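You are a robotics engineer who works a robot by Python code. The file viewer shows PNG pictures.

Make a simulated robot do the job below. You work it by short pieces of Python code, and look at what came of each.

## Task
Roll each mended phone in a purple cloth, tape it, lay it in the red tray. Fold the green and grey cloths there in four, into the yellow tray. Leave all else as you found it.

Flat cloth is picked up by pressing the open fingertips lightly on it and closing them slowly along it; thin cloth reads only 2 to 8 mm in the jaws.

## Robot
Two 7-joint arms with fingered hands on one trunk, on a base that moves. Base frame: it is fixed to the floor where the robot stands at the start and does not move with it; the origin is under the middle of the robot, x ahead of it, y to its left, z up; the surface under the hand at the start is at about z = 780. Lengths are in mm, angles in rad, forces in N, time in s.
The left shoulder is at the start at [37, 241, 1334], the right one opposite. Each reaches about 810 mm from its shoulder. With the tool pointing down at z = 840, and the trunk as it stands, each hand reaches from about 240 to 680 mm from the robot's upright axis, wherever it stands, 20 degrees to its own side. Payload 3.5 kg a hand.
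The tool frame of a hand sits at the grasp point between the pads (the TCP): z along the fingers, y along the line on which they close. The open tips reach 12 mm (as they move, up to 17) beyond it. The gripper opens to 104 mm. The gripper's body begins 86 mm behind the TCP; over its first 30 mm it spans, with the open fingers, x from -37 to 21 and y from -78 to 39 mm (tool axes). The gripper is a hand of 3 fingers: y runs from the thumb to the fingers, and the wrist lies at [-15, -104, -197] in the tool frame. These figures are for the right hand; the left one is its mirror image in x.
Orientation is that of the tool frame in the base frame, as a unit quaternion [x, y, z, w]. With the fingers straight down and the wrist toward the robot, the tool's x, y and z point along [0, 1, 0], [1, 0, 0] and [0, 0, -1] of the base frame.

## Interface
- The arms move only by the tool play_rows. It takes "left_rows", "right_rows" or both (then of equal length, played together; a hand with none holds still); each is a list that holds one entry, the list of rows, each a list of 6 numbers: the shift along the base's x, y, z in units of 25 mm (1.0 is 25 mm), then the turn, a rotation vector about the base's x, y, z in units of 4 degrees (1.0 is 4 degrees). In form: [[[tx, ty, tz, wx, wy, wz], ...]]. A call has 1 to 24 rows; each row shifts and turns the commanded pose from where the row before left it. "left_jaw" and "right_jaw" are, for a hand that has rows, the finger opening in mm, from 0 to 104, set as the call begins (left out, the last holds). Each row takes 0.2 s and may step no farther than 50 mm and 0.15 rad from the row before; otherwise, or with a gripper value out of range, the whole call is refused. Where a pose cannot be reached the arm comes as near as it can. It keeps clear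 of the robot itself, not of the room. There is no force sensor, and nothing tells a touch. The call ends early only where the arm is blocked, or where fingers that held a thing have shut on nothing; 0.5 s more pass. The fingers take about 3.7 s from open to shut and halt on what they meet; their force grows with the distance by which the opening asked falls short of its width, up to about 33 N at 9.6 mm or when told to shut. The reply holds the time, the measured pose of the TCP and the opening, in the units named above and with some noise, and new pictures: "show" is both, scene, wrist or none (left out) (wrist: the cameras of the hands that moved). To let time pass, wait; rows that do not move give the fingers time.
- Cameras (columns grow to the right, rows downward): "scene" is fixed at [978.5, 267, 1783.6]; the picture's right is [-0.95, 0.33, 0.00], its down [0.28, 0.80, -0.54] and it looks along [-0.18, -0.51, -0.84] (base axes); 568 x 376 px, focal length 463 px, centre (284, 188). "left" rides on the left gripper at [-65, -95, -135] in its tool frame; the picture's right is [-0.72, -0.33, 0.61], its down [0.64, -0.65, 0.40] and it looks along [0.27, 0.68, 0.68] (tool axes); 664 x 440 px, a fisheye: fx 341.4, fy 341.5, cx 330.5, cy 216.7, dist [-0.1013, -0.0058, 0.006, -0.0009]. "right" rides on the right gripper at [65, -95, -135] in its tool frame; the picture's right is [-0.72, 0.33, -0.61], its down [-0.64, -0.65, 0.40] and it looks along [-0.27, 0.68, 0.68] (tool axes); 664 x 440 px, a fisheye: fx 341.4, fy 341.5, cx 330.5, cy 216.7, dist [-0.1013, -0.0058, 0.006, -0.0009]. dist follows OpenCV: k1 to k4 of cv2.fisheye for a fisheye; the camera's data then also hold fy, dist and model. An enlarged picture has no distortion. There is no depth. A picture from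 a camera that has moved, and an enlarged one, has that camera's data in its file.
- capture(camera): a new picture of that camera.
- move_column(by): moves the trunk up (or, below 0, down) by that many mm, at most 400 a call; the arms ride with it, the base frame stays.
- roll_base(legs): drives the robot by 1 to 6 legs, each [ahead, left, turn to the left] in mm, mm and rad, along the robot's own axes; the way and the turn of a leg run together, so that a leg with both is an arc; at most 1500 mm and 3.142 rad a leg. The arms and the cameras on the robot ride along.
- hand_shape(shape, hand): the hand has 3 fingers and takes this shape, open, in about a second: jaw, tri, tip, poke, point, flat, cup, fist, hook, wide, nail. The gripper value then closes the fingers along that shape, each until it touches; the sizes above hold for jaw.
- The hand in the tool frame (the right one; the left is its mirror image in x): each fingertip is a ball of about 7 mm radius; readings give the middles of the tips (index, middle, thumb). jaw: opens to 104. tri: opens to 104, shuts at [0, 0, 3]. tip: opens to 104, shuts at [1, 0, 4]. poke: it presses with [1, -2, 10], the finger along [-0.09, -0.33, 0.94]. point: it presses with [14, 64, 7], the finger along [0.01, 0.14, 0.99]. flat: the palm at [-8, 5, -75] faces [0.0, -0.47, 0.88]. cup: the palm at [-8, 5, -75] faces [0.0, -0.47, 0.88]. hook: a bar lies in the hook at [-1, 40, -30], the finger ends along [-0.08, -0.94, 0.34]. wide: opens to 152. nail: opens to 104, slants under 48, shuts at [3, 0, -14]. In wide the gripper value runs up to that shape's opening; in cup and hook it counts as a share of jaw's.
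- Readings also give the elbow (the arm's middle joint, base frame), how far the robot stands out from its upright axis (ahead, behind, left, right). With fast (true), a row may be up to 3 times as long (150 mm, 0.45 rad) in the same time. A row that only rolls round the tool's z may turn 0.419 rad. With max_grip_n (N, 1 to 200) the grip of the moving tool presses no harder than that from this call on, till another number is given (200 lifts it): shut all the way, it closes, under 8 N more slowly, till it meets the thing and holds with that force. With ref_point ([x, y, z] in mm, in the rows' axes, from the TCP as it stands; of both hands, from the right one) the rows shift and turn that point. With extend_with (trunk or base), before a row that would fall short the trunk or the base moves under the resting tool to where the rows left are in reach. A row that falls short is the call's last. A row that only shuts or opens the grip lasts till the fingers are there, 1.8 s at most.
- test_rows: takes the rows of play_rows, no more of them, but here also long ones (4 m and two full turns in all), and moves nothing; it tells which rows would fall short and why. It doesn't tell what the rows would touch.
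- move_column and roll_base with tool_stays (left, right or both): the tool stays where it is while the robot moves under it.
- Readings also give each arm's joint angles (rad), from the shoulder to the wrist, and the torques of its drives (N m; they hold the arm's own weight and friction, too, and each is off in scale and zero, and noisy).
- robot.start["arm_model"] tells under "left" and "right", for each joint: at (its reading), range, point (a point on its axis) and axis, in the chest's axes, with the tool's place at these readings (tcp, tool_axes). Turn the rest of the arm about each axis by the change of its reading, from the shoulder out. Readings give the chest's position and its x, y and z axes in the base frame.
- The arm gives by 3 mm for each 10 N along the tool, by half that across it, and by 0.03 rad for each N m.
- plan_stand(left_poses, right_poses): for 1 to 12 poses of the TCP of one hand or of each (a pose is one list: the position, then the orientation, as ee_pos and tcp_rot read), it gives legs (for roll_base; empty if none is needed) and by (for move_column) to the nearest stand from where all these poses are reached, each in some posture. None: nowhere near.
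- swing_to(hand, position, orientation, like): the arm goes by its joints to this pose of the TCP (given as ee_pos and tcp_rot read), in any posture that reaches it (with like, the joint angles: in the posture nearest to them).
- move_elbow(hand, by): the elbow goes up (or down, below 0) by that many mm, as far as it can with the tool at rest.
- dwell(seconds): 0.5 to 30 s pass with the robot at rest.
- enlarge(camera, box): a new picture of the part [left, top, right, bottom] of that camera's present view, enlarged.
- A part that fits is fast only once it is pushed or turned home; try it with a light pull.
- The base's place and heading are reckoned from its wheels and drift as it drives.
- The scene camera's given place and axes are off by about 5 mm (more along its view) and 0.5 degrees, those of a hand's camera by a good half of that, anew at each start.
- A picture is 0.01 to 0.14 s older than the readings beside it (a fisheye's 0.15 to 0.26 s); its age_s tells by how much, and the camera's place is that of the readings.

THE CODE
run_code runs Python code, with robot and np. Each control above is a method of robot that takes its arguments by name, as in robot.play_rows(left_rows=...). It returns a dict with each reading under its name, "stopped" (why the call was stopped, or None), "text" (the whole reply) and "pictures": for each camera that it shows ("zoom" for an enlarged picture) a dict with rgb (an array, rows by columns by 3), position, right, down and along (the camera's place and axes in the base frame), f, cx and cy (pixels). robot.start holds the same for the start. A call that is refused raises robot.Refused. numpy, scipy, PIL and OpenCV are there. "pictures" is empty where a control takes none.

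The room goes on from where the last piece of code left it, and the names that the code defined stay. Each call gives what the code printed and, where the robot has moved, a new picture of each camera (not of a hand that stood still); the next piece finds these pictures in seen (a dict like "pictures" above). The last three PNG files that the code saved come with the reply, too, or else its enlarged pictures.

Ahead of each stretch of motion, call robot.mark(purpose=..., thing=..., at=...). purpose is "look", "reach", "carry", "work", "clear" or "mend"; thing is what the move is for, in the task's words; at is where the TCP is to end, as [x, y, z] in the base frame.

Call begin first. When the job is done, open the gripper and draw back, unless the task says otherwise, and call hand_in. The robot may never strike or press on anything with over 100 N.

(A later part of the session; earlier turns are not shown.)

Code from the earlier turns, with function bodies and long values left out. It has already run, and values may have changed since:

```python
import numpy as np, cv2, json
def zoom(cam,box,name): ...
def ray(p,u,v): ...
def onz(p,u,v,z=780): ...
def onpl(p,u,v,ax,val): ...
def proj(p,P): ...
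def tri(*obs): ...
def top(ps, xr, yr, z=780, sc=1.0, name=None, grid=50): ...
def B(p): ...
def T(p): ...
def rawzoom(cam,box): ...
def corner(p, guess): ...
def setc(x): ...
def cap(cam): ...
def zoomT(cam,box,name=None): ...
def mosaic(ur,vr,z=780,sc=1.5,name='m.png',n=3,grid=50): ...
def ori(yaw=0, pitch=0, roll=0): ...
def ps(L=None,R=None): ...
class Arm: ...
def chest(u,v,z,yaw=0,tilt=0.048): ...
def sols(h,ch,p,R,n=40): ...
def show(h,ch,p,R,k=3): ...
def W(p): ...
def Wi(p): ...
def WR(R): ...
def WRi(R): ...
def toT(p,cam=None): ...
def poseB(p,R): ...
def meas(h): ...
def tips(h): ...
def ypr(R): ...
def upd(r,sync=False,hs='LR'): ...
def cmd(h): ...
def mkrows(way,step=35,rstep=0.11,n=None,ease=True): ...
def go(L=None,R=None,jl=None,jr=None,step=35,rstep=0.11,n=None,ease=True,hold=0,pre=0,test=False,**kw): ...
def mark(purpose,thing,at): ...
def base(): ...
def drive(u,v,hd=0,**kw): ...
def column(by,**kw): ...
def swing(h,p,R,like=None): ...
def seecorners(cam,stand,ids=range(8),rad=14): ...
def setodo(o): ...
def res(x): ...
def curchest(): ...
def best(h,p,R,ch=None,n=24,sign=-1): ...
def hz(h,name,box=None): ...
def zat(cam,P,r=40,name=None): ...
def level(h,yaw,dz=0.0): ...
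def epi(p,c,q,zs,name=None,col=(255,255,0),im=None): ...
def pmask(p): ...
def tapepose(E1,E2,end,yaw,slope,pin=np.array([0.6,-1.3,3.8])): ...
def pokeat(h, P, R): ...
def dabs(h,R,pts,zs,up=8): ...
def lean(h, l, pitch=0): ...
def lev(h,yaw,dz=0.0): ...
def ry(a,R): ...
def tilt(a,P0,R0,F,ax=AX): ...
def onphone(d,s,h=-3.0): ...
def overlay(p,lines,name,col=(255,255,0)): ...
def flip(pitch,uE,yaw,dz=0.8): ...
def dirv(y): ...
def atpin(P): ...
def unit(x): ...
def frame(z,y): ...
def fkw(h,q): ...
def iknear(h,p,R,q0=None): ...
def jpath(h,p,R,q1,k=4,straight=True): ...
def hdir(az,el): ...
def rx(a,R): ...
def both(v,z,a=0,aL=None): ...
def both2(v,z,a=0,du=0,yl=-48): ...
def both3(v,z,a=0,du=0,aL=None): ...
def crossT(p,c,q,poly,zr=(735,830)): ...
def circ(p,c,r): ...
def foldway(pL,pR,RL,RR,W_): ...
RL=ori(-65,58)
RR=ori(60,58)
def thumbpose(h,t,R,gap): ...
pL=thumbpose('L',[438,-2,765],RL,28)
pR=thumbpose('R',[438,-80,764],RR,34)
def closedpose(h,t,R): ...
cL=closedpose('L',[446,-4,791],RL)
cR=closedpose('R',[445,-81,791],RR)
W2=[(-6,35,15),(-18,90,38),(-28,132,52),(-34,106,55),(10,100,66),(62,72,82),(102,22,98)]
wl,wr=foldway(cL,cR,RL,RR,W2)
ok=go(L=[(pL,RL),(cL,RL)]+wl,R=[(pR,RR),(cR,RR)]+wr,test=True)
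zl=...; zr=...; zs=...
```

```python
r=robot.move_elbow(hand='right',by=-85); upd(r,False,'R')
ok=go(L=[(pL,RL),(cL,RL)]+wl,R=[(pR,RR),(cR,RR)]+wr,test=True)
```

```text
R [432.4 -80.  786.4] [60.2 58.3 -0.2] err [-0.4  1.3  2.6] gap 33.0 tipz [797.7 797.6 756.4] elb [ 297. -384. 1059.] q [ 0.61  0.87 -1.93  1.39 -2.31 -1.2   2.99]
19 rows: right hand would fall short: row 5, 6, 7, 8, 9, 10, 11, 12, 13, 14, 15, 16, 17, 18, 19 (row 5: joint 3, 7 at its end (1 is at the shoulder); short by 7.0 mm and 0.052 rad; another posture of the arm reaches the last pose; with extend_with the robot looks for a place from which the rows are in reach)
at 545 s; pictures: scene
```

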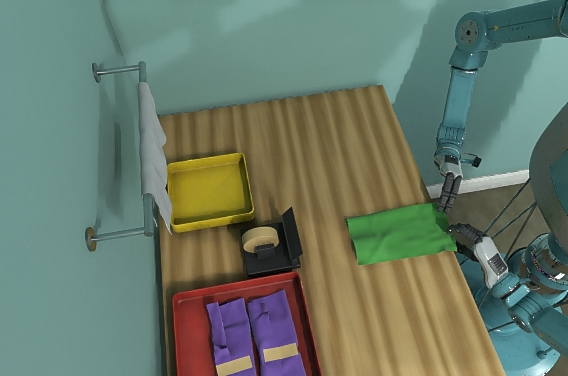

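```python
print(r['text'][:500])
print([ (j['range']) for j in robot.start['arm_model']['right']['joints']] if 'joints' in robot.start['arm_model']['right'] else robot.start['arm_model']['right'])
p,R_=meas('R')
for x in sols('right',curchest(),p,R_,60): print(round(x[0],2),x[1].round(2),x[2].round())
```

```text
clock: 545.5
left_ee_pos: [429.5, -63.3, 784.2]
left_tcp_rot: [0.865, 0.129, 0.073, 0.479]
left_finger_gap: 28.2
left_shape: jaw
left_fingertips: [[-6.8, 21.3, 4.4], [11.2, 20.8, 3.4], [-0.7, -22.0, 3.3]]
left_joint angles: [0.426, 0.435, -1.581, 1.358, 0.719, 0.723, -0.258]
left_joint torques: [4.31, 0.37, 3.42, 3.04, -0.24, 0.76, 0.02]
left_elbow: [348.0, 365.0, 981.0]
right_ee_pos: [417.8, -141.3, 786.4]
right_tcp_rot: [0.284, 0.826, 0.46, 0.159]
right_finger_gap: 33.0
right_shape: jaw
right_
{'at': [0.5126, 0.96045, -0.32149, 2.09701, -2.35043, 1.4858, -2.53579], 'range': [[-1.15192, 2.96706], [-0.40143, 2.56563], [-2.56563, 2.56563], [0.03491, 2.51327], [-2.86234, 2.86234], [-2.00713, 2.00713], [-3.00197, 3.00197]], 'point': [[20.0, -173.5, 0.0], [20.0, -240.5, 0.0], [45.4, -314.7, -45.2], [132.2, -482.5, -143.7], [213.8, -449.6, -111.9], [343.2, -342.0, -25.2], [378.4, -342.0, -67.5]], 'axis': [[0.0, -1.0, 0.0], [-0.8715, 0.0, -0.4905], [0.2811, -0.8195, -0.4994], [-0.1059, -0.5437, 0.8325], [0.6836, 0.5682, 0.4581], [-0.4391, 0.8215, -0.3638], [0.639, 0.0009, -0.7692]], 'slides': [False, False, False, False, False, False, False], 'tcp': [456.9, -326.8, -217.2], 'tool_axes': [[-0.0013, 1.0, 0.0], [0.9989, 0.0013, 0.0473], [0.0473, 0.0001, -0.9989]]}
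1.02 [-0.06  0.78 -0.82  1.39  0.01  0.99  0.36] [ 184. -366. 1021.]
1.02 [-0.1   0.75 -0.74  1.39 -0.07  0.99  0.41] [ 175. -361. 1017.]
1.01 [ 0.01  0.82 -0.96  1.39  0.14  1.    0.27] [ 198. -374. 1027.]
0.98 [-0.17  0.68 -0.58  1.39 -0.23  1.01  0.52] [ 159. -347. 1009.]
0.94 [ 0.31  0.89 -1.45  1.39  0.52  1.07  0.03] [ 248. -387. 1045.]
0.92 [-0.23  0.59 -0.42  1.39 -0.42  1.04  0.64] [ 142. -328.  999.]
0.89 [-0.26  0.53 -0.32  1.39 -0.53  1.07  0.71] [ 134. -315.  994.]
0.89 [-0.26  0.53 -0.32  1.39 -0.53  1.07  0.71] [ 134. -314.  993.]
0.89 [-0.26  0.52 -0.31  1.39 -0.55  1.08  0.72] [ 133. -313.  993.]
0.88 [-0.27  0.51 -0.29  1.39 -0.57  1.08  0.73] [ 131. -310.  992.]
0.88 [-0.27  0.51 -0.29  1.39 -0.57  1.08  0.73] [ 131. -310.  992.]
0.66 [-0.3   0.25  0.05  1.39  2.18 -1.28 -2.19] [ 114. -247.  971.]
0.65 [-0.3   0.28  0.02  1.39  2.22 -1.25 -2.21] [ 115. -255.  973.]
0.64 [-0.3   0.24  0.07  1.39 -0.99  1.29  0.96] [ 114. -243.  970.]
0.62 [-0.3   0.21  0.1   1.39 -1.02  1.31  0.97] [ 114. -237.  969.]
0.58 [-0.29  0.17  0.15  1.39  2.07 -1.35 -2.15] [ 115. -227.  966.]
0.57 [-0.29  0.17  0.16  1.39  2.06 -1.36 -2.14] [ 115. -225.  966.]
0.56 [-0.29  0.16  0.18  1.39  2.04 -1.37 -2.14] [ 115. -222.  965.]
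0.52 [-0.3   0.37 -0.09  1.39  2.34 -1.18 -2.27] [ 119. -276.  979.]
0.36 [-0.23 -0.04  0.43  1.39  1.79 -1.57 -2.06] [ 129. -171.  957.]
0.16 [-0.24  0.58 -0.4   1.39  2.7  -1.05 -2.49] [ 141. -325.  998.]
0.04 [ 0.66  0.85 -2.02  1.39 -2.25 -1.23  2.96] [ 307. -380. 1061.]
at 545 s; pictures: none, as the robot has not moved
```

```python
for az,pt in [(50,55),(42,55),(35,55),(42,48),(30,50)]:
    RR_=ori(az,pt); pR_=thumbpose('R',[438,-80,766],RR_,33); cR_=closedpose('R',[445,-81,791],RR_)
    wl,wr=foldway(cL,cR_,RL,RR_,W2); print(az,pt,end=' ')
    go(L=[(pL,RL),(cL,RL)]+wl,R=[(pR_,RR_),(cR_,RR_)]+wr,test=True,step=30,rstep=.1)
```

```text
50 55 22 rows: every row is in reach
42 55 23 rows: every row is in reach
35 55 24 rows: right hand would fall short: row 14 (row 14: joint 4 at its end (1 is at the shoulder); short by 11.0 mm and 0.052 rad; another posture of the arm reaches the last pose; with extend_with the robot looks for a place from which the rows are in reach)
42 48 24 rows: right hand would fall short: row 18 (row 18: joint 3 at its end (1 is at the shoulder); short by 7.0 mm and 0.035 rad; another posture of the arm reaches the last pose; with extend_with the robot looks for a place from which the rows are in reach)
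30 50 25 rows: right hand would fall short: row 7, 8 (row 7: joint 4 at its end (1 is at the shoulder); short by 6.0 mm and 0.035 rad; another posture of the arm reaches the last pose; with extend_with the robot looks for a place from which the rows are in reach)
at 545 s; pictures: scene
```

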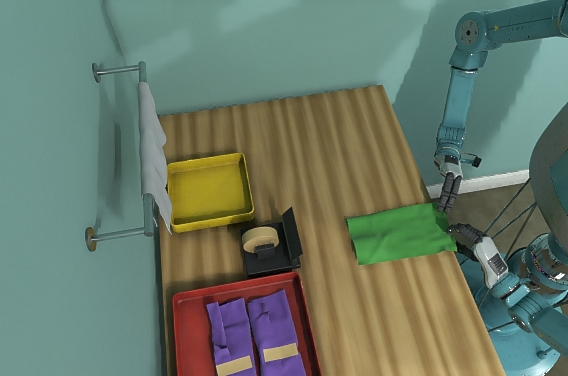

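```python
RR=ori(46,55); pR=thumbpose('R',[438,-80,766],RR,33); cR=closedpose('R',[445,-81,791],RR)
wl,wr=foldway(cL,cR,RL,RR,W2)
ok=go(L=[(pL,RL),(cL,RL)]+wl,R=[(pR,RR),(cR,RR)]+wr,test=True,step=30,rstep=.1)
if ok:
    go(L=[(pL+[0,0,2],RL)],R=[(pR,RR)],n=4)
    print(tips('L').round(1),tips('R').round(1))
    go(L=[(np.r_[pL[0],(pL[1]+cL[1])/2,cL[2]+1],RL),(cL,RL)],R=[(np.r_[pR[0]-1,(pR[1]+cR[1])/2,cR[2]+1],RR),(cR,RR)],n=6,jl=0,jr=0,hold=3,max_grip_n=15)
    print(tips('L').round(1),tips('R').round(1))
    zl=zat('left',[438,-10,790],50,'a.png'); zr=zat('right',[438,-75,790],50,'b.png'); zs=zat('scene',[440,-35,785],75,'c.png')
```

```text
22 rows: every row is in reach
L [441.9 -10.  786.5] [-65.   58.    0.1] err [-1.2  0.3  2.4] gap 28.2 tipz [795.2 795.3 759.1] elb [297. 404. 981.] q [ 0.44  0.41 -1.57  1.34  0.72  0.7  -0.25]
R [445.9 -72.  787.1] [45.9 55.1  0.2] err [-0.3  1.1  2.4] gap 33.0 tipz [797.6 797.4 757.7] elb [ 275. -386. 1053.] q [ 0.49  0.88 -1.81  1.55 -2.06 -1.1   2.73]
[[442.  -26.5 802.2]
 [457.9 -17.9 802.3]
 [437.5  -2.2 766.1]] [[453.2 -56.1 804.6]
 [465.4 -67.  804.4]
 [437.8 -80.2 764.7]]
L [445.3  -2.7 796.9] [-65.1  58.    0.3] err [-1.8  0.9  2.1] gap 0.0 tipz [791.3 787.9 780.1] elb [299. 415. 985.] q [ 0.45  0.45 -1.56  1.4   0.73  0.68 -0.25]
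R [442.1 -80.5 796.8] [45.8 55.2  0.7] err [-2.7  2.3  2.5] gap 0.0 tipz [790.6 787.1 779. ] elb [ 272. -395. 1062.] q [ 0.49  0.93 -1.82  1.59 -2.07 -1.1   2.74]
[[441.  -11.4 798.3]
 [457.3  -1.5 794.9]
 [444.8  -1.7 787.1]] [[444.5 -74.9 797.6]
 [450.9 -86.2 794.1]
 [439.6 -82.5 786. ]]
at 549 s; pictures: scene, right, left, a.png, b.png, c.png
```

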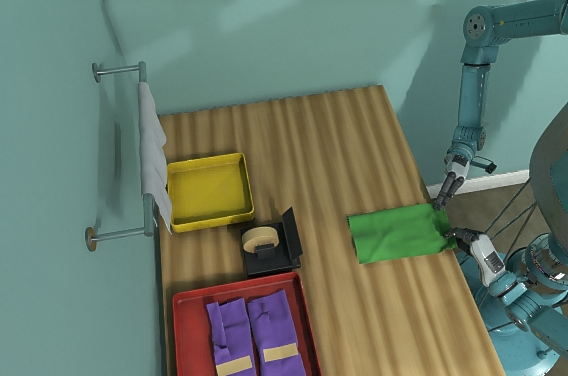

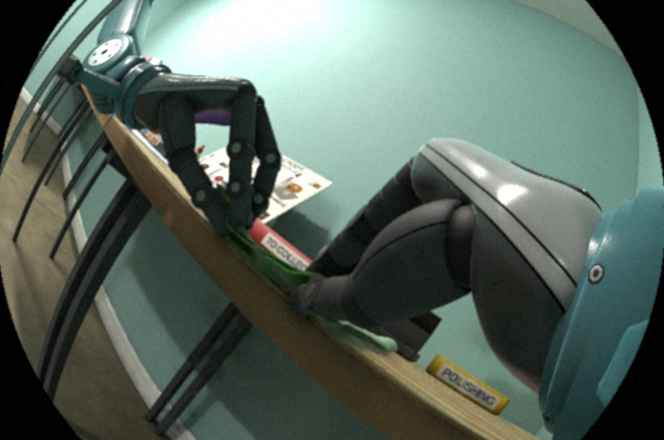

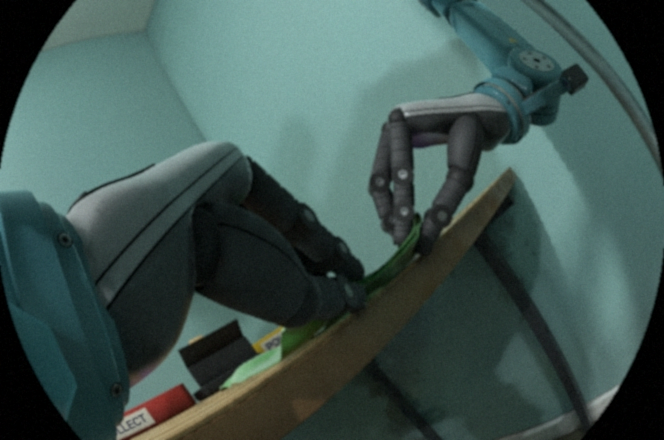

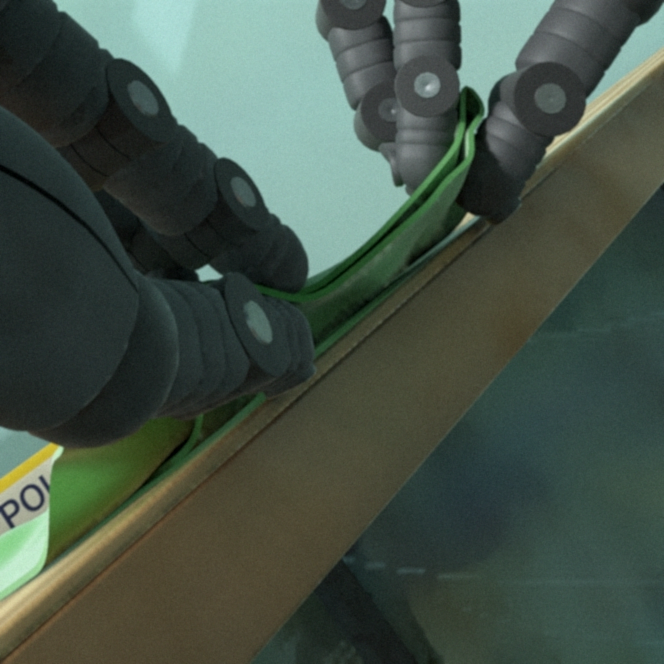

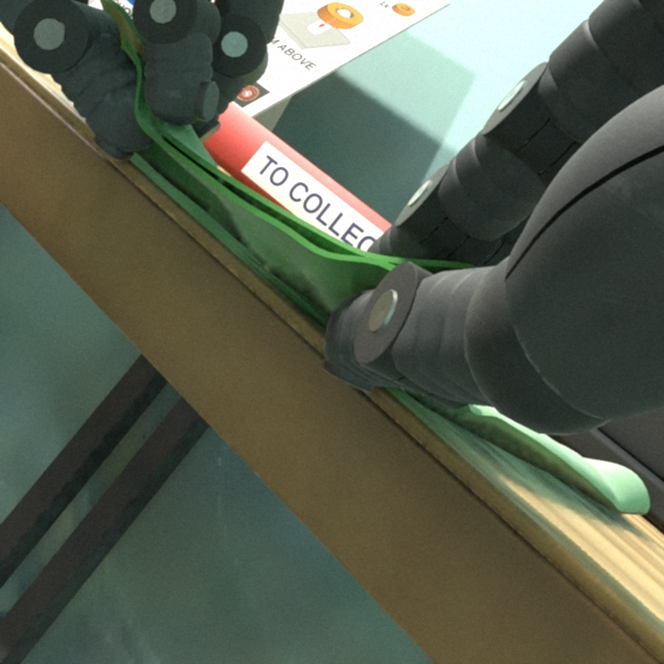

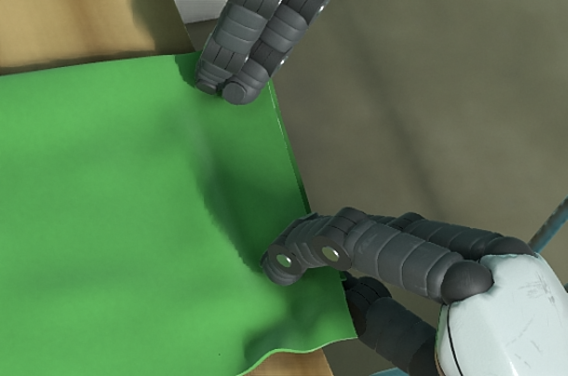

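```python
wl,wr=foldway(cL,cR,RL,RR,W2)
if go(L=wl[:3],R=wr[:3],test=True,step=18,rstep=.09):
    mark('work','green cloth',wl[2][0])
    go(L=wl[:3],R=wr[:3],step=18,rstep=.09)
    ps_=mosaic((350,690),(-170,130),783,2.5,'m.png',grid=50)
```

```text
12 rows: every row is in reach
L [417.6  -2.9 928.3] [-30.6  20.2 -49.1] err [-1.4  0.7  1.5] gap 0.0 tipz [924.7 910.5 916.2] elb [179. 396. 961.] q [-0.05  0.34 -0.68  2.16  0.87 -0.69  0.13]
R [417.1 -81.1 929.2] [24.7 11.4 35.5] err [0.2 1.8 2.9] gap 0.0 tipz [923.3 912.4 918.6] elb [ 249. -465. 1207.] q [ 1.06  1.44 -1.9   2.42 -0.46 -0.19  2.04]
at 552 s; pictures: scene, right, left, m.png
```

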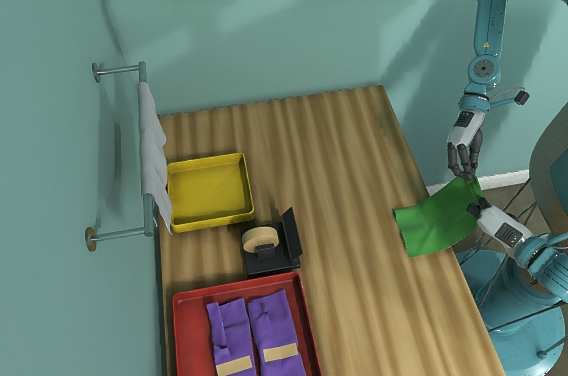

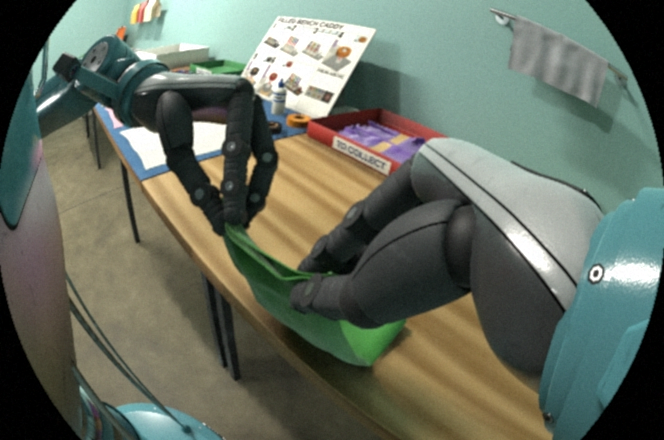

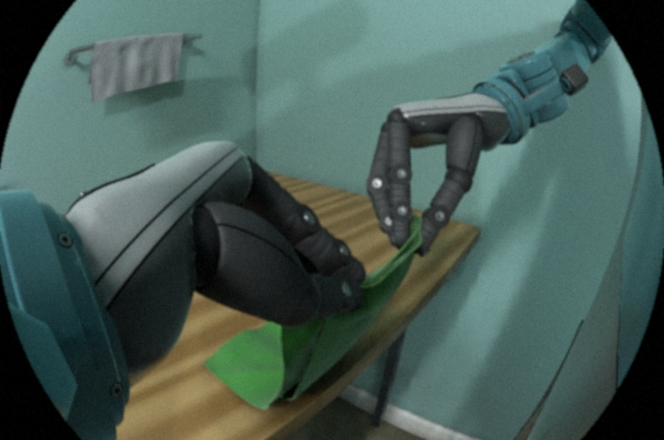

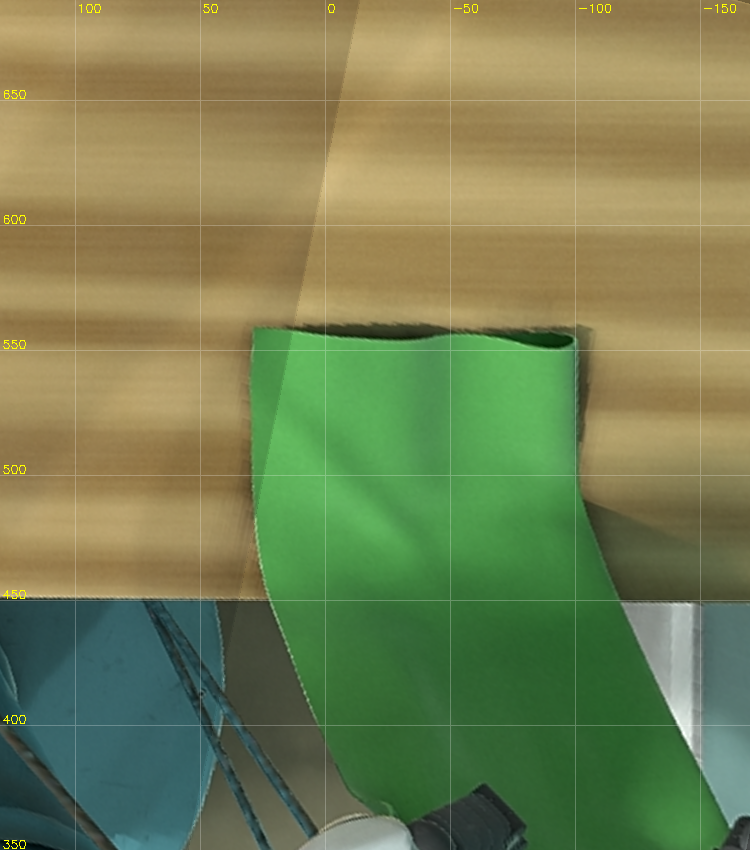

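```python
wl,wr=foldway(cL,cR,RL,RR,[(-36,112,53),(-38,92,55)])
if go(L=wl,R=wr,test=True,step=15,rstep=.09):
    go(L=wl,R=wr,step=15,rstep=.09)
    ps_=mosaic((350,690),(-170,130),783,2.5,'m.png',grid=50); zl=zat('left',[450,-20,820],90,'a.png'); zr=zat('right',[450,-70,820],90,'b.png')
```

```text
5 rows: every row is in reach
L [407.6  -3.  888.7] [-30.1  17.7 -50.7] err [-1.4  0.6  1.9] gap 0.0 tipz [885.8 870.5 877. ] elb [175. 403. 964.] q [-0.06  0.37 -0.73  2.05  0.96 -0.58  0.05]
R [406.9 -81.5 888.3] [24.3  8.5 36.8] err [0.1 1.3 2. ] gap 0.0 tipz [882.4 871.3 878.2] elb [ 255. -460. 1184.] q [ 0.84  1.37 -1.77  2.32 -0.68 -0.18  2.23]
at 554 s; pictures: scene, right, left, m.png, a.png, b.png
```

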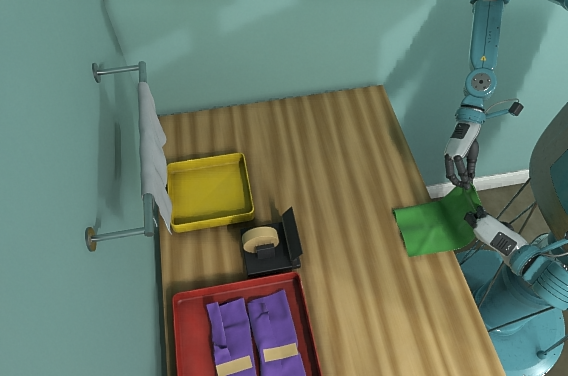

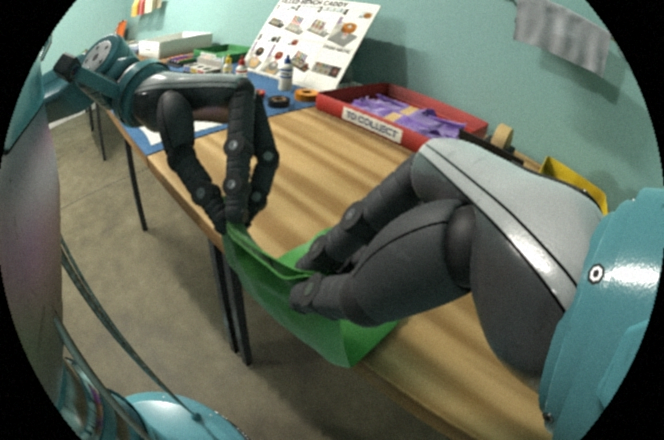

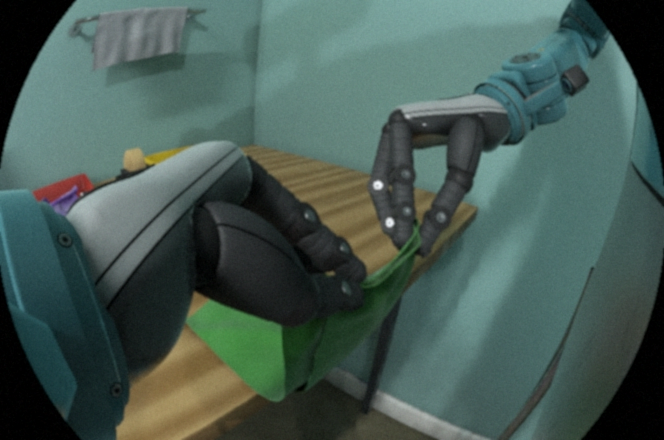

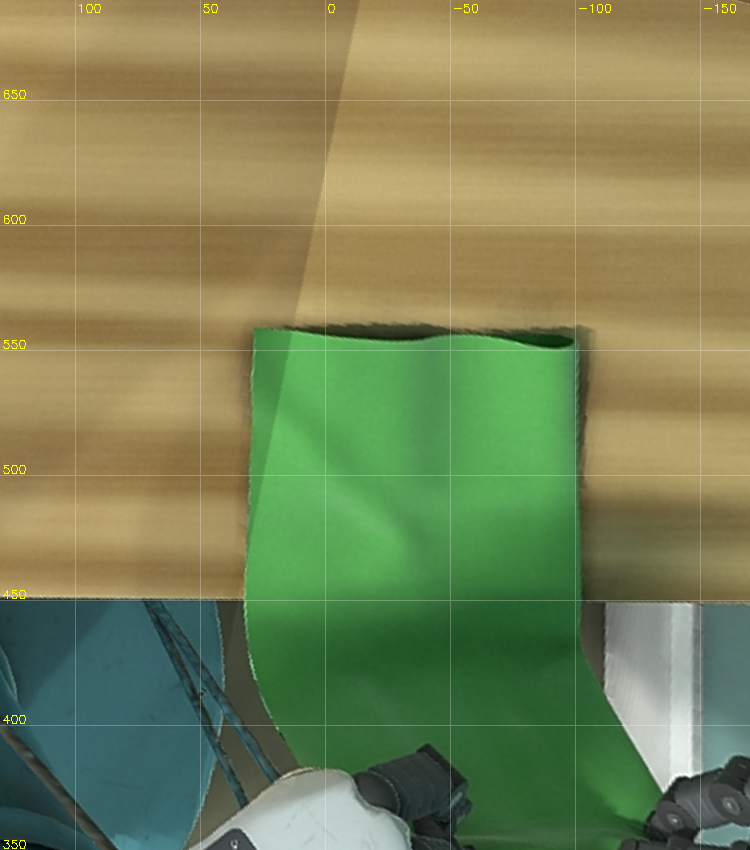

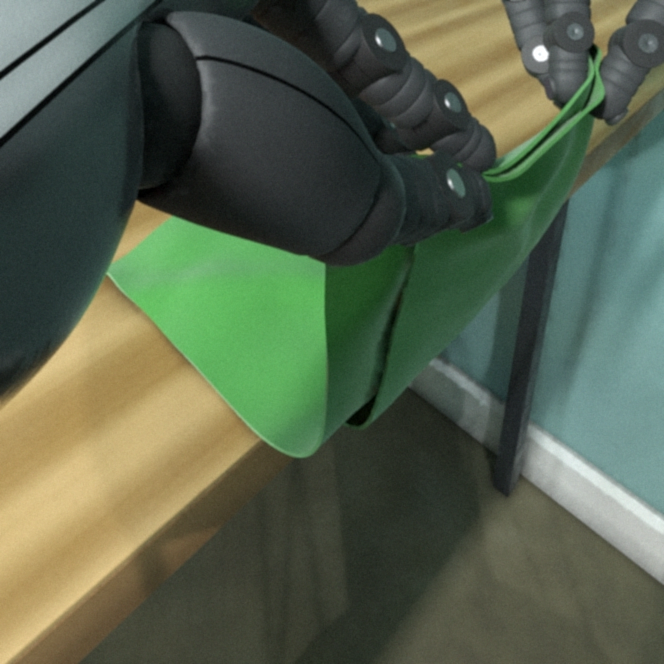

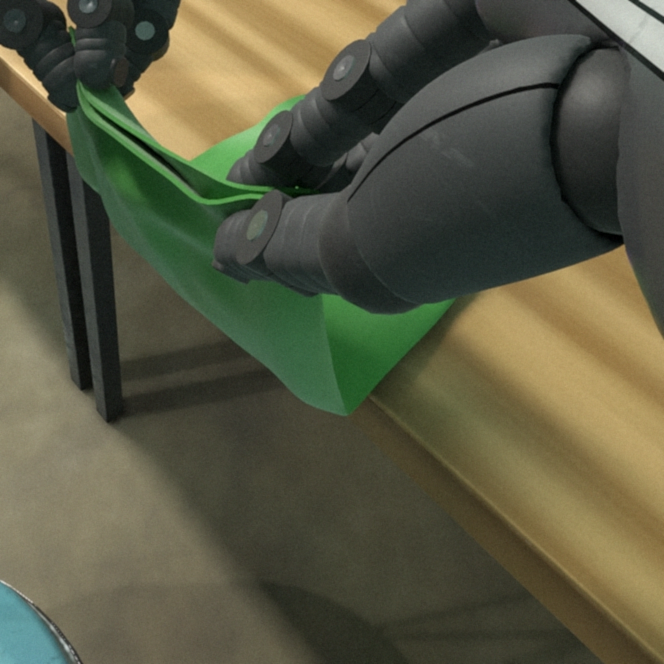

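```python
A=[(-13,96,62,2),(40,82,74,6),(75,51,87,10),(95,20,97,14)]
wl=[(cL+[a,0,b],rx(d,ry(c,RL))) for a,b,c,d in A]; wr=[(cR+[a,0,b],rx(-d*0.4,ry(c,RR))) for a,b,c,d in A]
print(wl[-1][1].round(2),wr[-1][1].round(2))
if go(L=wl,R=wr,test=True,step=16,rstep=.08):
    mark('work','green cloth',wl[-1][0])
    go(L=wl,R=wr,step=16,rstep=.08)
    ps_=mosaic((350,690),(-170,130),790,2.5,'m.png',grid=50); zl=zat('left',[500,-20,800],70,'a.png'); zr=zat('right',[500,-70,800],70,'b.png')
```

```text
[[-0.11  0.81 -0.57]
 [ 0.63 -0.39 -0.68]
 [-0.77 -0.43 -0.47]] [[ 0.09  0.76 -0.64]
 [ 0.76  0.36  0.54]
 [ 0.64 -0.53 -0.55]]
12 rows: every row is in reach
L [540.9  -3.5 816.9] [-25.5 -25.4 -58.6] err [-1.1  0.1  2.1] gap 0.0 tipz [813.2 797.6 811.6] elb [339. 337. 984.] q [ 0.5   0.15 -0.74  1.3   1.16 -1.02  0.52]
R [539.3 -80.9 816.3] [ 25.  -32.4  49.5] err [-0.6  1.9  2. ] gap 0.0 tipz [809.2 800.  812.9] elb [ 460. -318. 1208.] q [ 1.59  0.56 -2.58  1.4   0.13  0.52  2.61]
at 557 s; pictures: scene, right, left, m.png, a.png, b.png
```

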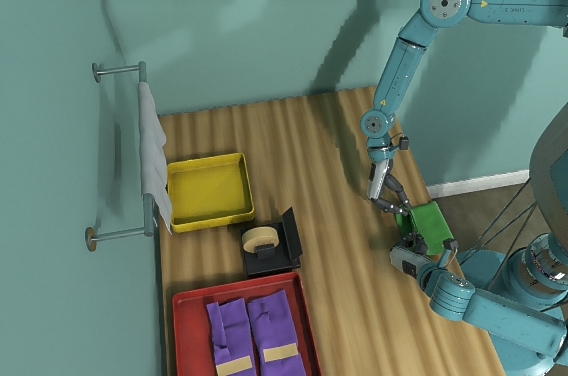

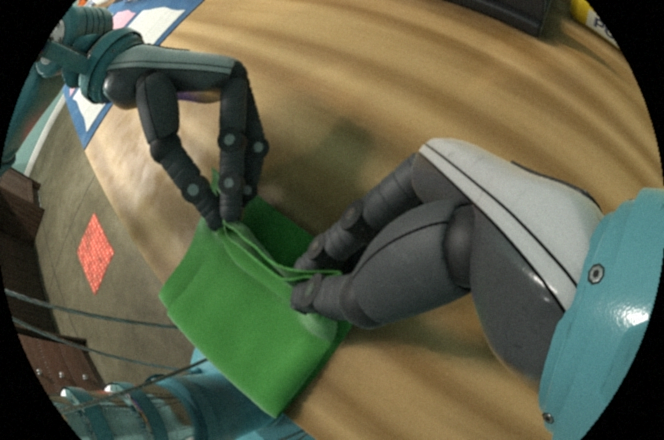

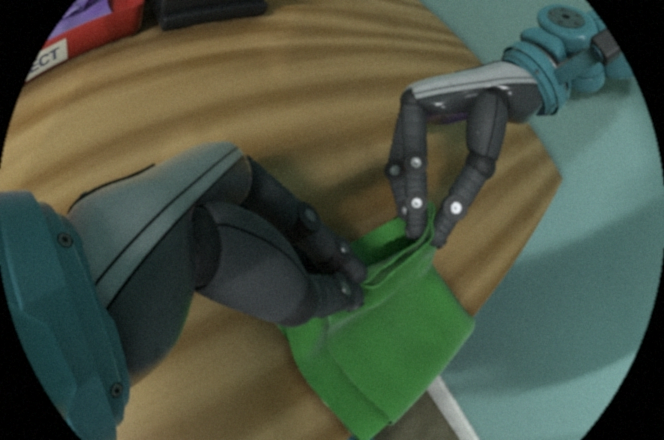

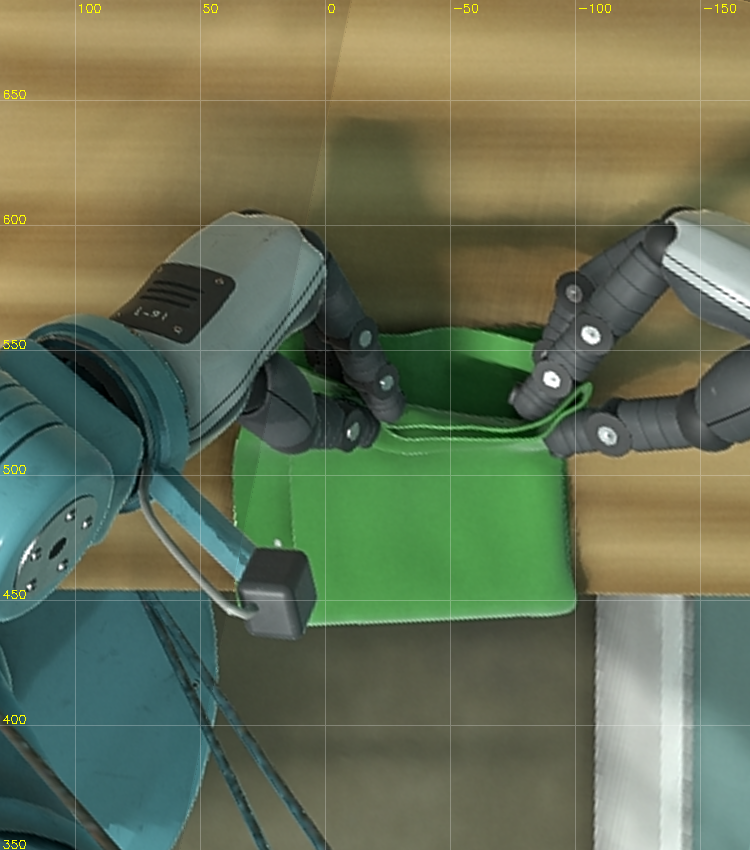

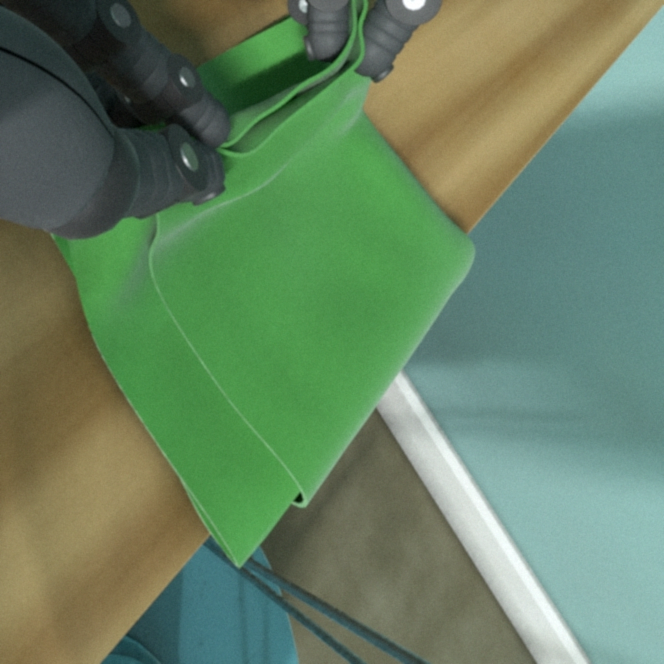

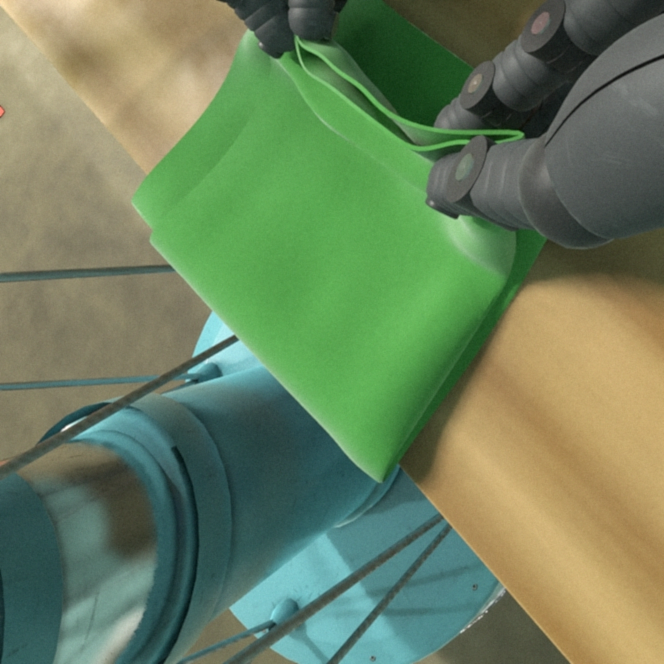

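```python
pl,Rl=cmd('L'); pr,Rr=cmd('R')
w1l=[(pl+[8,0,-6],ry(4,Rl))]; w1r=[(pr+[8,0,-6],ry(4,Rr))]
w2l=[(pl+[22,6,-5],ry(4,Rl)),(pl+[40,22,2],Rl),(pl+[45,60,35],ry(-15,Rl))]
w2r=[(pr+[22,-6,-5],ry(4,Rr)),(pr+[40,-22,2],Rr),(pr+[35,-50,35],ry(-20,Rr))]
if go(L=w1l+w2l,R=w1r+w2r,test=True,step=12,rstep=.08):
    go(L=w1l,R=w1r,n=3)
    mark('clear','green cloth',w2r[-1][0])
    go(L=w2l,R=w2r,jl=24,jr=24,pre=4,step=13,rstep=.08)
    ps_=mosaic((350,690),(-170,130),790,2.5,'m.png',grid=50); zl=zat('left',[500,-20,800],70,'a.png'); zr=zat('right',[500,-50,800],70,'b.png')
```

```text
11 rows: every row is in reach
L [548.9  -3.4 811.6] [-26.2 -29.2 -60.4] err [-1.1  0.2  2.8] gap 0.0 tipz [807.8 792.6 807. ] elb [352. 327. 990.] q [ 0.55  0.12 -0.73  1.18  1.2  -1.05  0.5 ]
R [548.5 -81.2 810.8] [ 26.4 -35.7  51.7] err [0.7 1.6 2.5] gap 0.0 tipz [804.6 794.8 808.1] elb [ 466. -303. 1196.] q [ 1.55  0.51 -2.58  1.27  0.12  0.64  2.68]
L [586.2  57.  851.7] [-23.1 -12.  -51.9] err [-0.8  0.6  1.9] gap 24.6 tipz [842.5 829.3 847. ] elb [337. 382. 991.] q [ 0.5   0.3  -0.66  1.46  1.17 -0.98  0.39]
R [ 575.3 -131.5  851.6] [ 21.6 -13.7  41. ] err [0.5 1.3 2.3] gap 23.7 tipz [841.8 829.9 847.6] elb [ 410. -387. 1224.] q [ 1.63  0.86 -2.41  1.57 -0.09  0.35  2.44]
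at 561 s; pictures: scene, right, left, m.png, a.png, b.png
```

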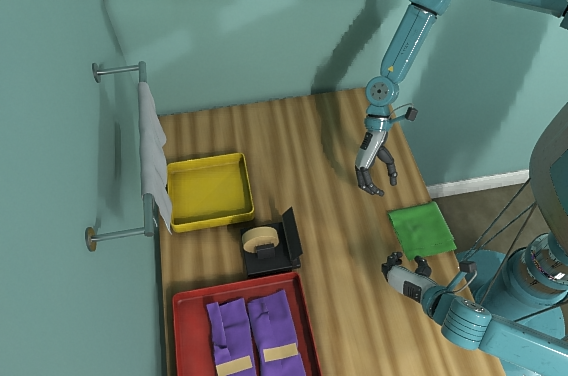

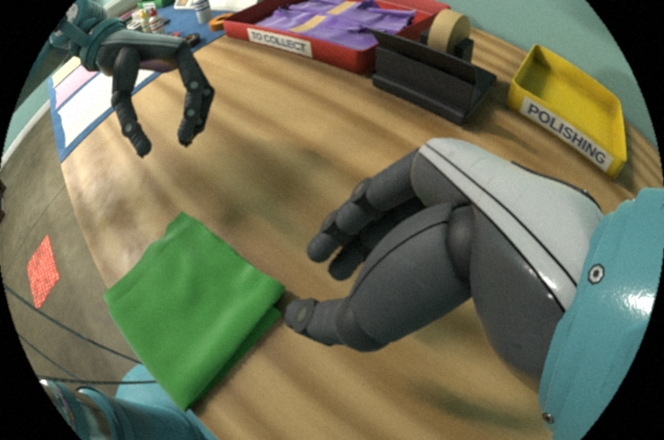

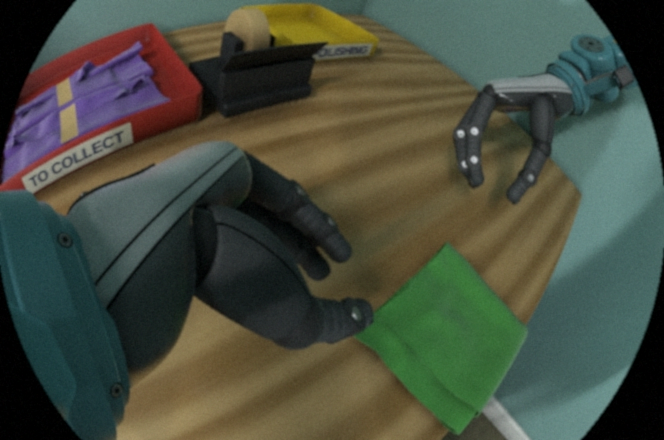

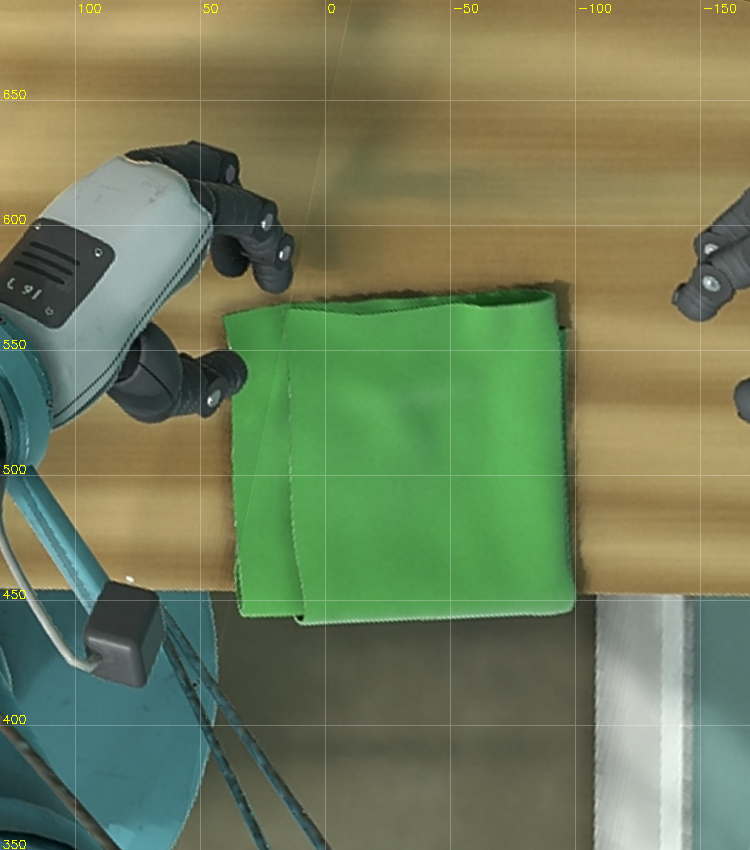

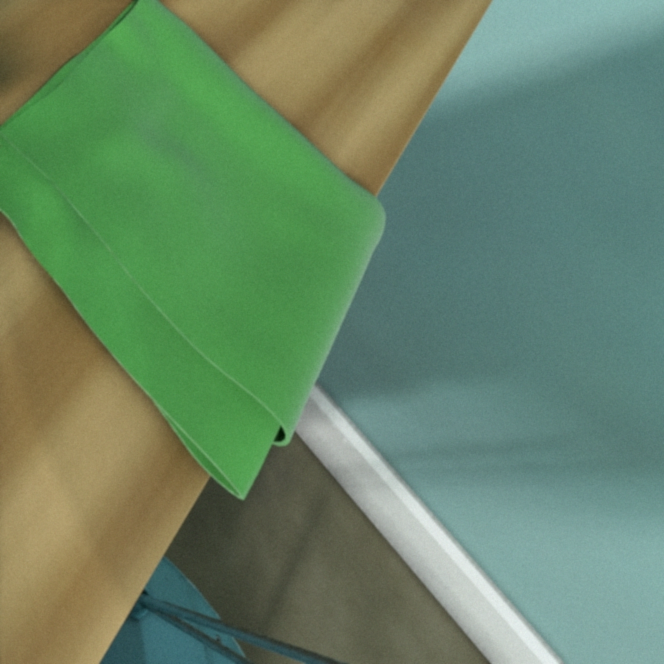

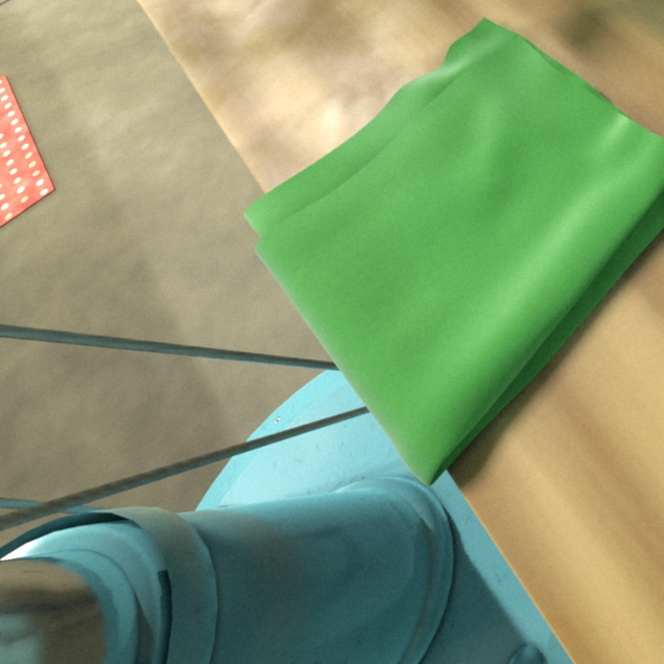

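```python
RR=ori(40,55)
pR=thumbpose('R',[441,-44,768],RR,32)
wr=[([505,-115,875],ry(45,RR)),([432,-90,835],ry(12,RR)),(pR-[14,14,-4],RR),(pR-[2,3,0],RR)]
wl=[([560,110,900],ori(-35,0,-30)),([510,170,960],ori(-50,5,-12)),([480,210,1000],ori(-55,8,-5)),([470,225,1015],ori(-55,10,0))]
if go(L=wl,R=wr,test=True,step=26,rstep=.1):
    mark('reach','green cloth',pR)
    go(L=wl,R=wr,jr=32,step=26,rstep=.1)
    print(tips('R').round(1))
    zr=zat('right',[445,-44,785],50,'b.png'); zs=zat('scene',[470,-35,785],75,'c.png')
```

```text
17 rows: left hand would fall short: row 16, 17 (row 16: joint 4 at its end (1 is at the shoulder); short by 10.0 mm and 0.035 rad; the last pose is in reach with the trunk moved by 50.0 mm; with extend_with the robot looks for a place from which the rows are in reach)
at 561 s; pictures: scene
```

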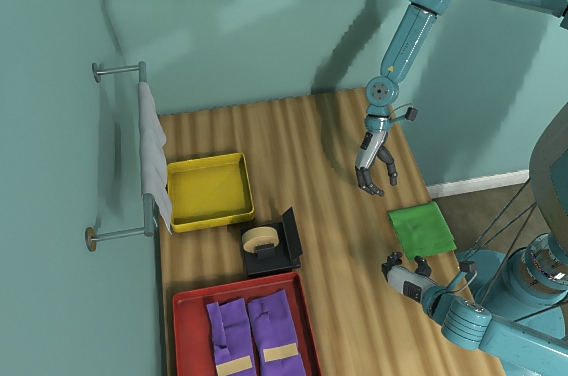

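```python
wl=[([570,110,900],ori(-35,0,-30)),([550,160,960],ori(-45,5,-14)),([535,195,1000],ori(-50,8,-5)),([530,205,1015],ori(-50,10,0))]
if go(L=wl,R=wr,test=True,step=26,rstep=.1):
    mark('reach','green cloth',pR)
    go(L=wl,R=wr,jr=32,step=26,rstep=.1)
    print(tips('R').round(1))
    zr=zat('right',[445,-44,785],50,'b.png'); zs=zat('scene',[470,-35,785],75,'c.png')
```

```text
17 rows: every row is in reach
L [ 528.5  205.5 1017.5] [-50.2   9.9   0.4] err [-1.5  0.5  2.5] gap 24.6 tipz [1009.5 1009.6 1004.3] elb [ 313.  538. 1085.] q [ 0.57  0.9  -0.56  2.42  0.99 -1.21  0.22]
R [447.6 -39.8 788.4] [39.9 55.1  0.3] err [0.6 1.5 1.8] gap 30.6 tipz [798.  798.1 759.9] elb [ 211. -368. 1021.] q [ 0.11  0.8  -1.3   1.6  -2.2  -0.88  2.67]
[[456.  -24.4 805. ]
 [467.  -37.7 805.1]
 [438.7 -46.5 766.9]]
at 565 s; pictures: scene, right, left, b.png, c.png
```

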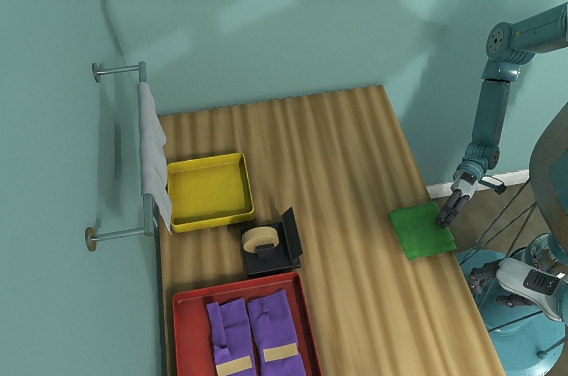

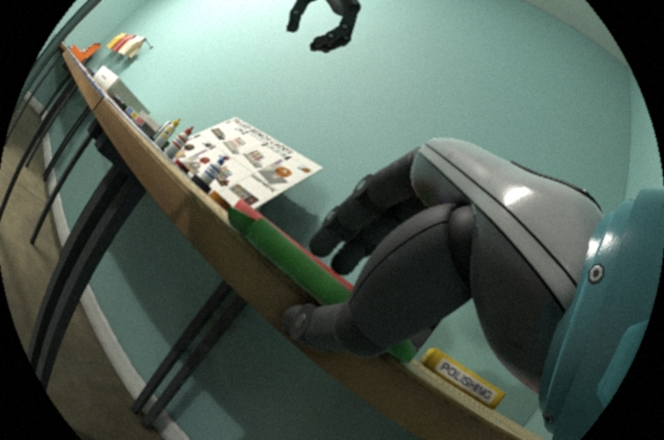

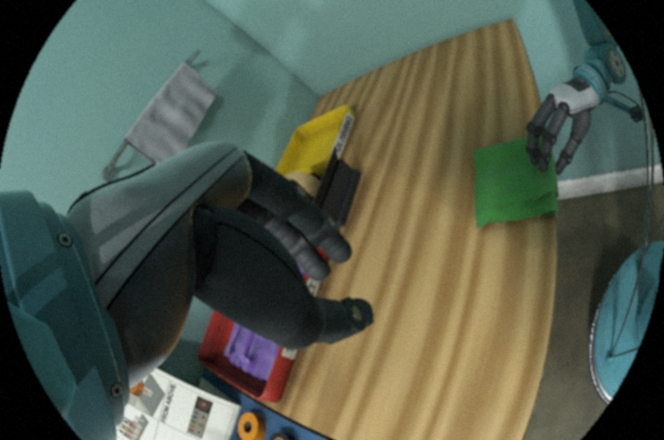

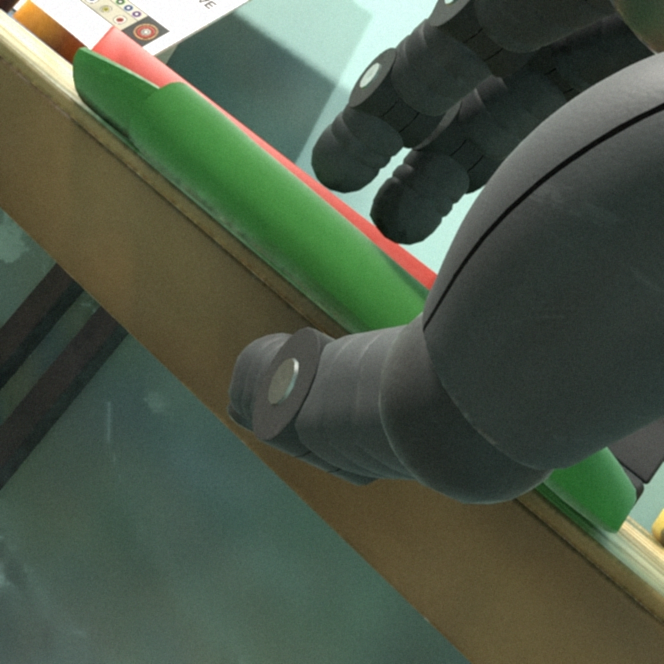

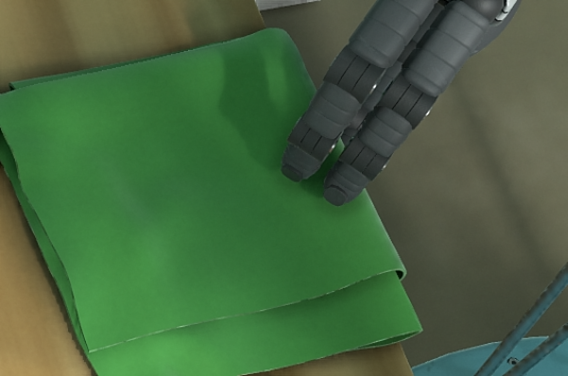

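```python
p0,_=cmd('R'); z0=p0[2]-(798.0-780.6)
mark('work','green cloth',p0+[-9,0,-17])
go(R=[([p0[0]+2.5,p0[1],z0],RR)],n=4)
go(R=[([p0[0]-8.5,p0[1],z0],RR)],n=4)
print(tips('R').round(1))
zr=zat('right',[445,-44,785],50,'b.png'); ps_=mosaic((380,620),(-140,80),790,3,'m.png',grid=50)
```

```text
R [449.8 -40.3 772.2] [39.9 55.2  0.2] err [0.3 1.  3. ] gap 31.2 tipz [782.4 782.3 743.7] elb [ 215. -358. 1014.] q [ 0.13  0.76 -1.32  1.51 -2.23 -0.92  2.71]
R [439.5 -39.6 772.6] [40.  55.1  0.1] err [1.  1.6 3.4] gap 31.5 tipz [782.7 782.9 744.1] elb [ 210. -359. 1014.] q [ 0.11  0.76 -1.33  1.52 -2.23 -0.94  2.69]
[[448.5 -24.4 789.7]
 [458.8 -37.9 789.9]
 [430.7 -46.3 751.1]]
at 568 s; pictures: scene, right, b.png, m.png
```

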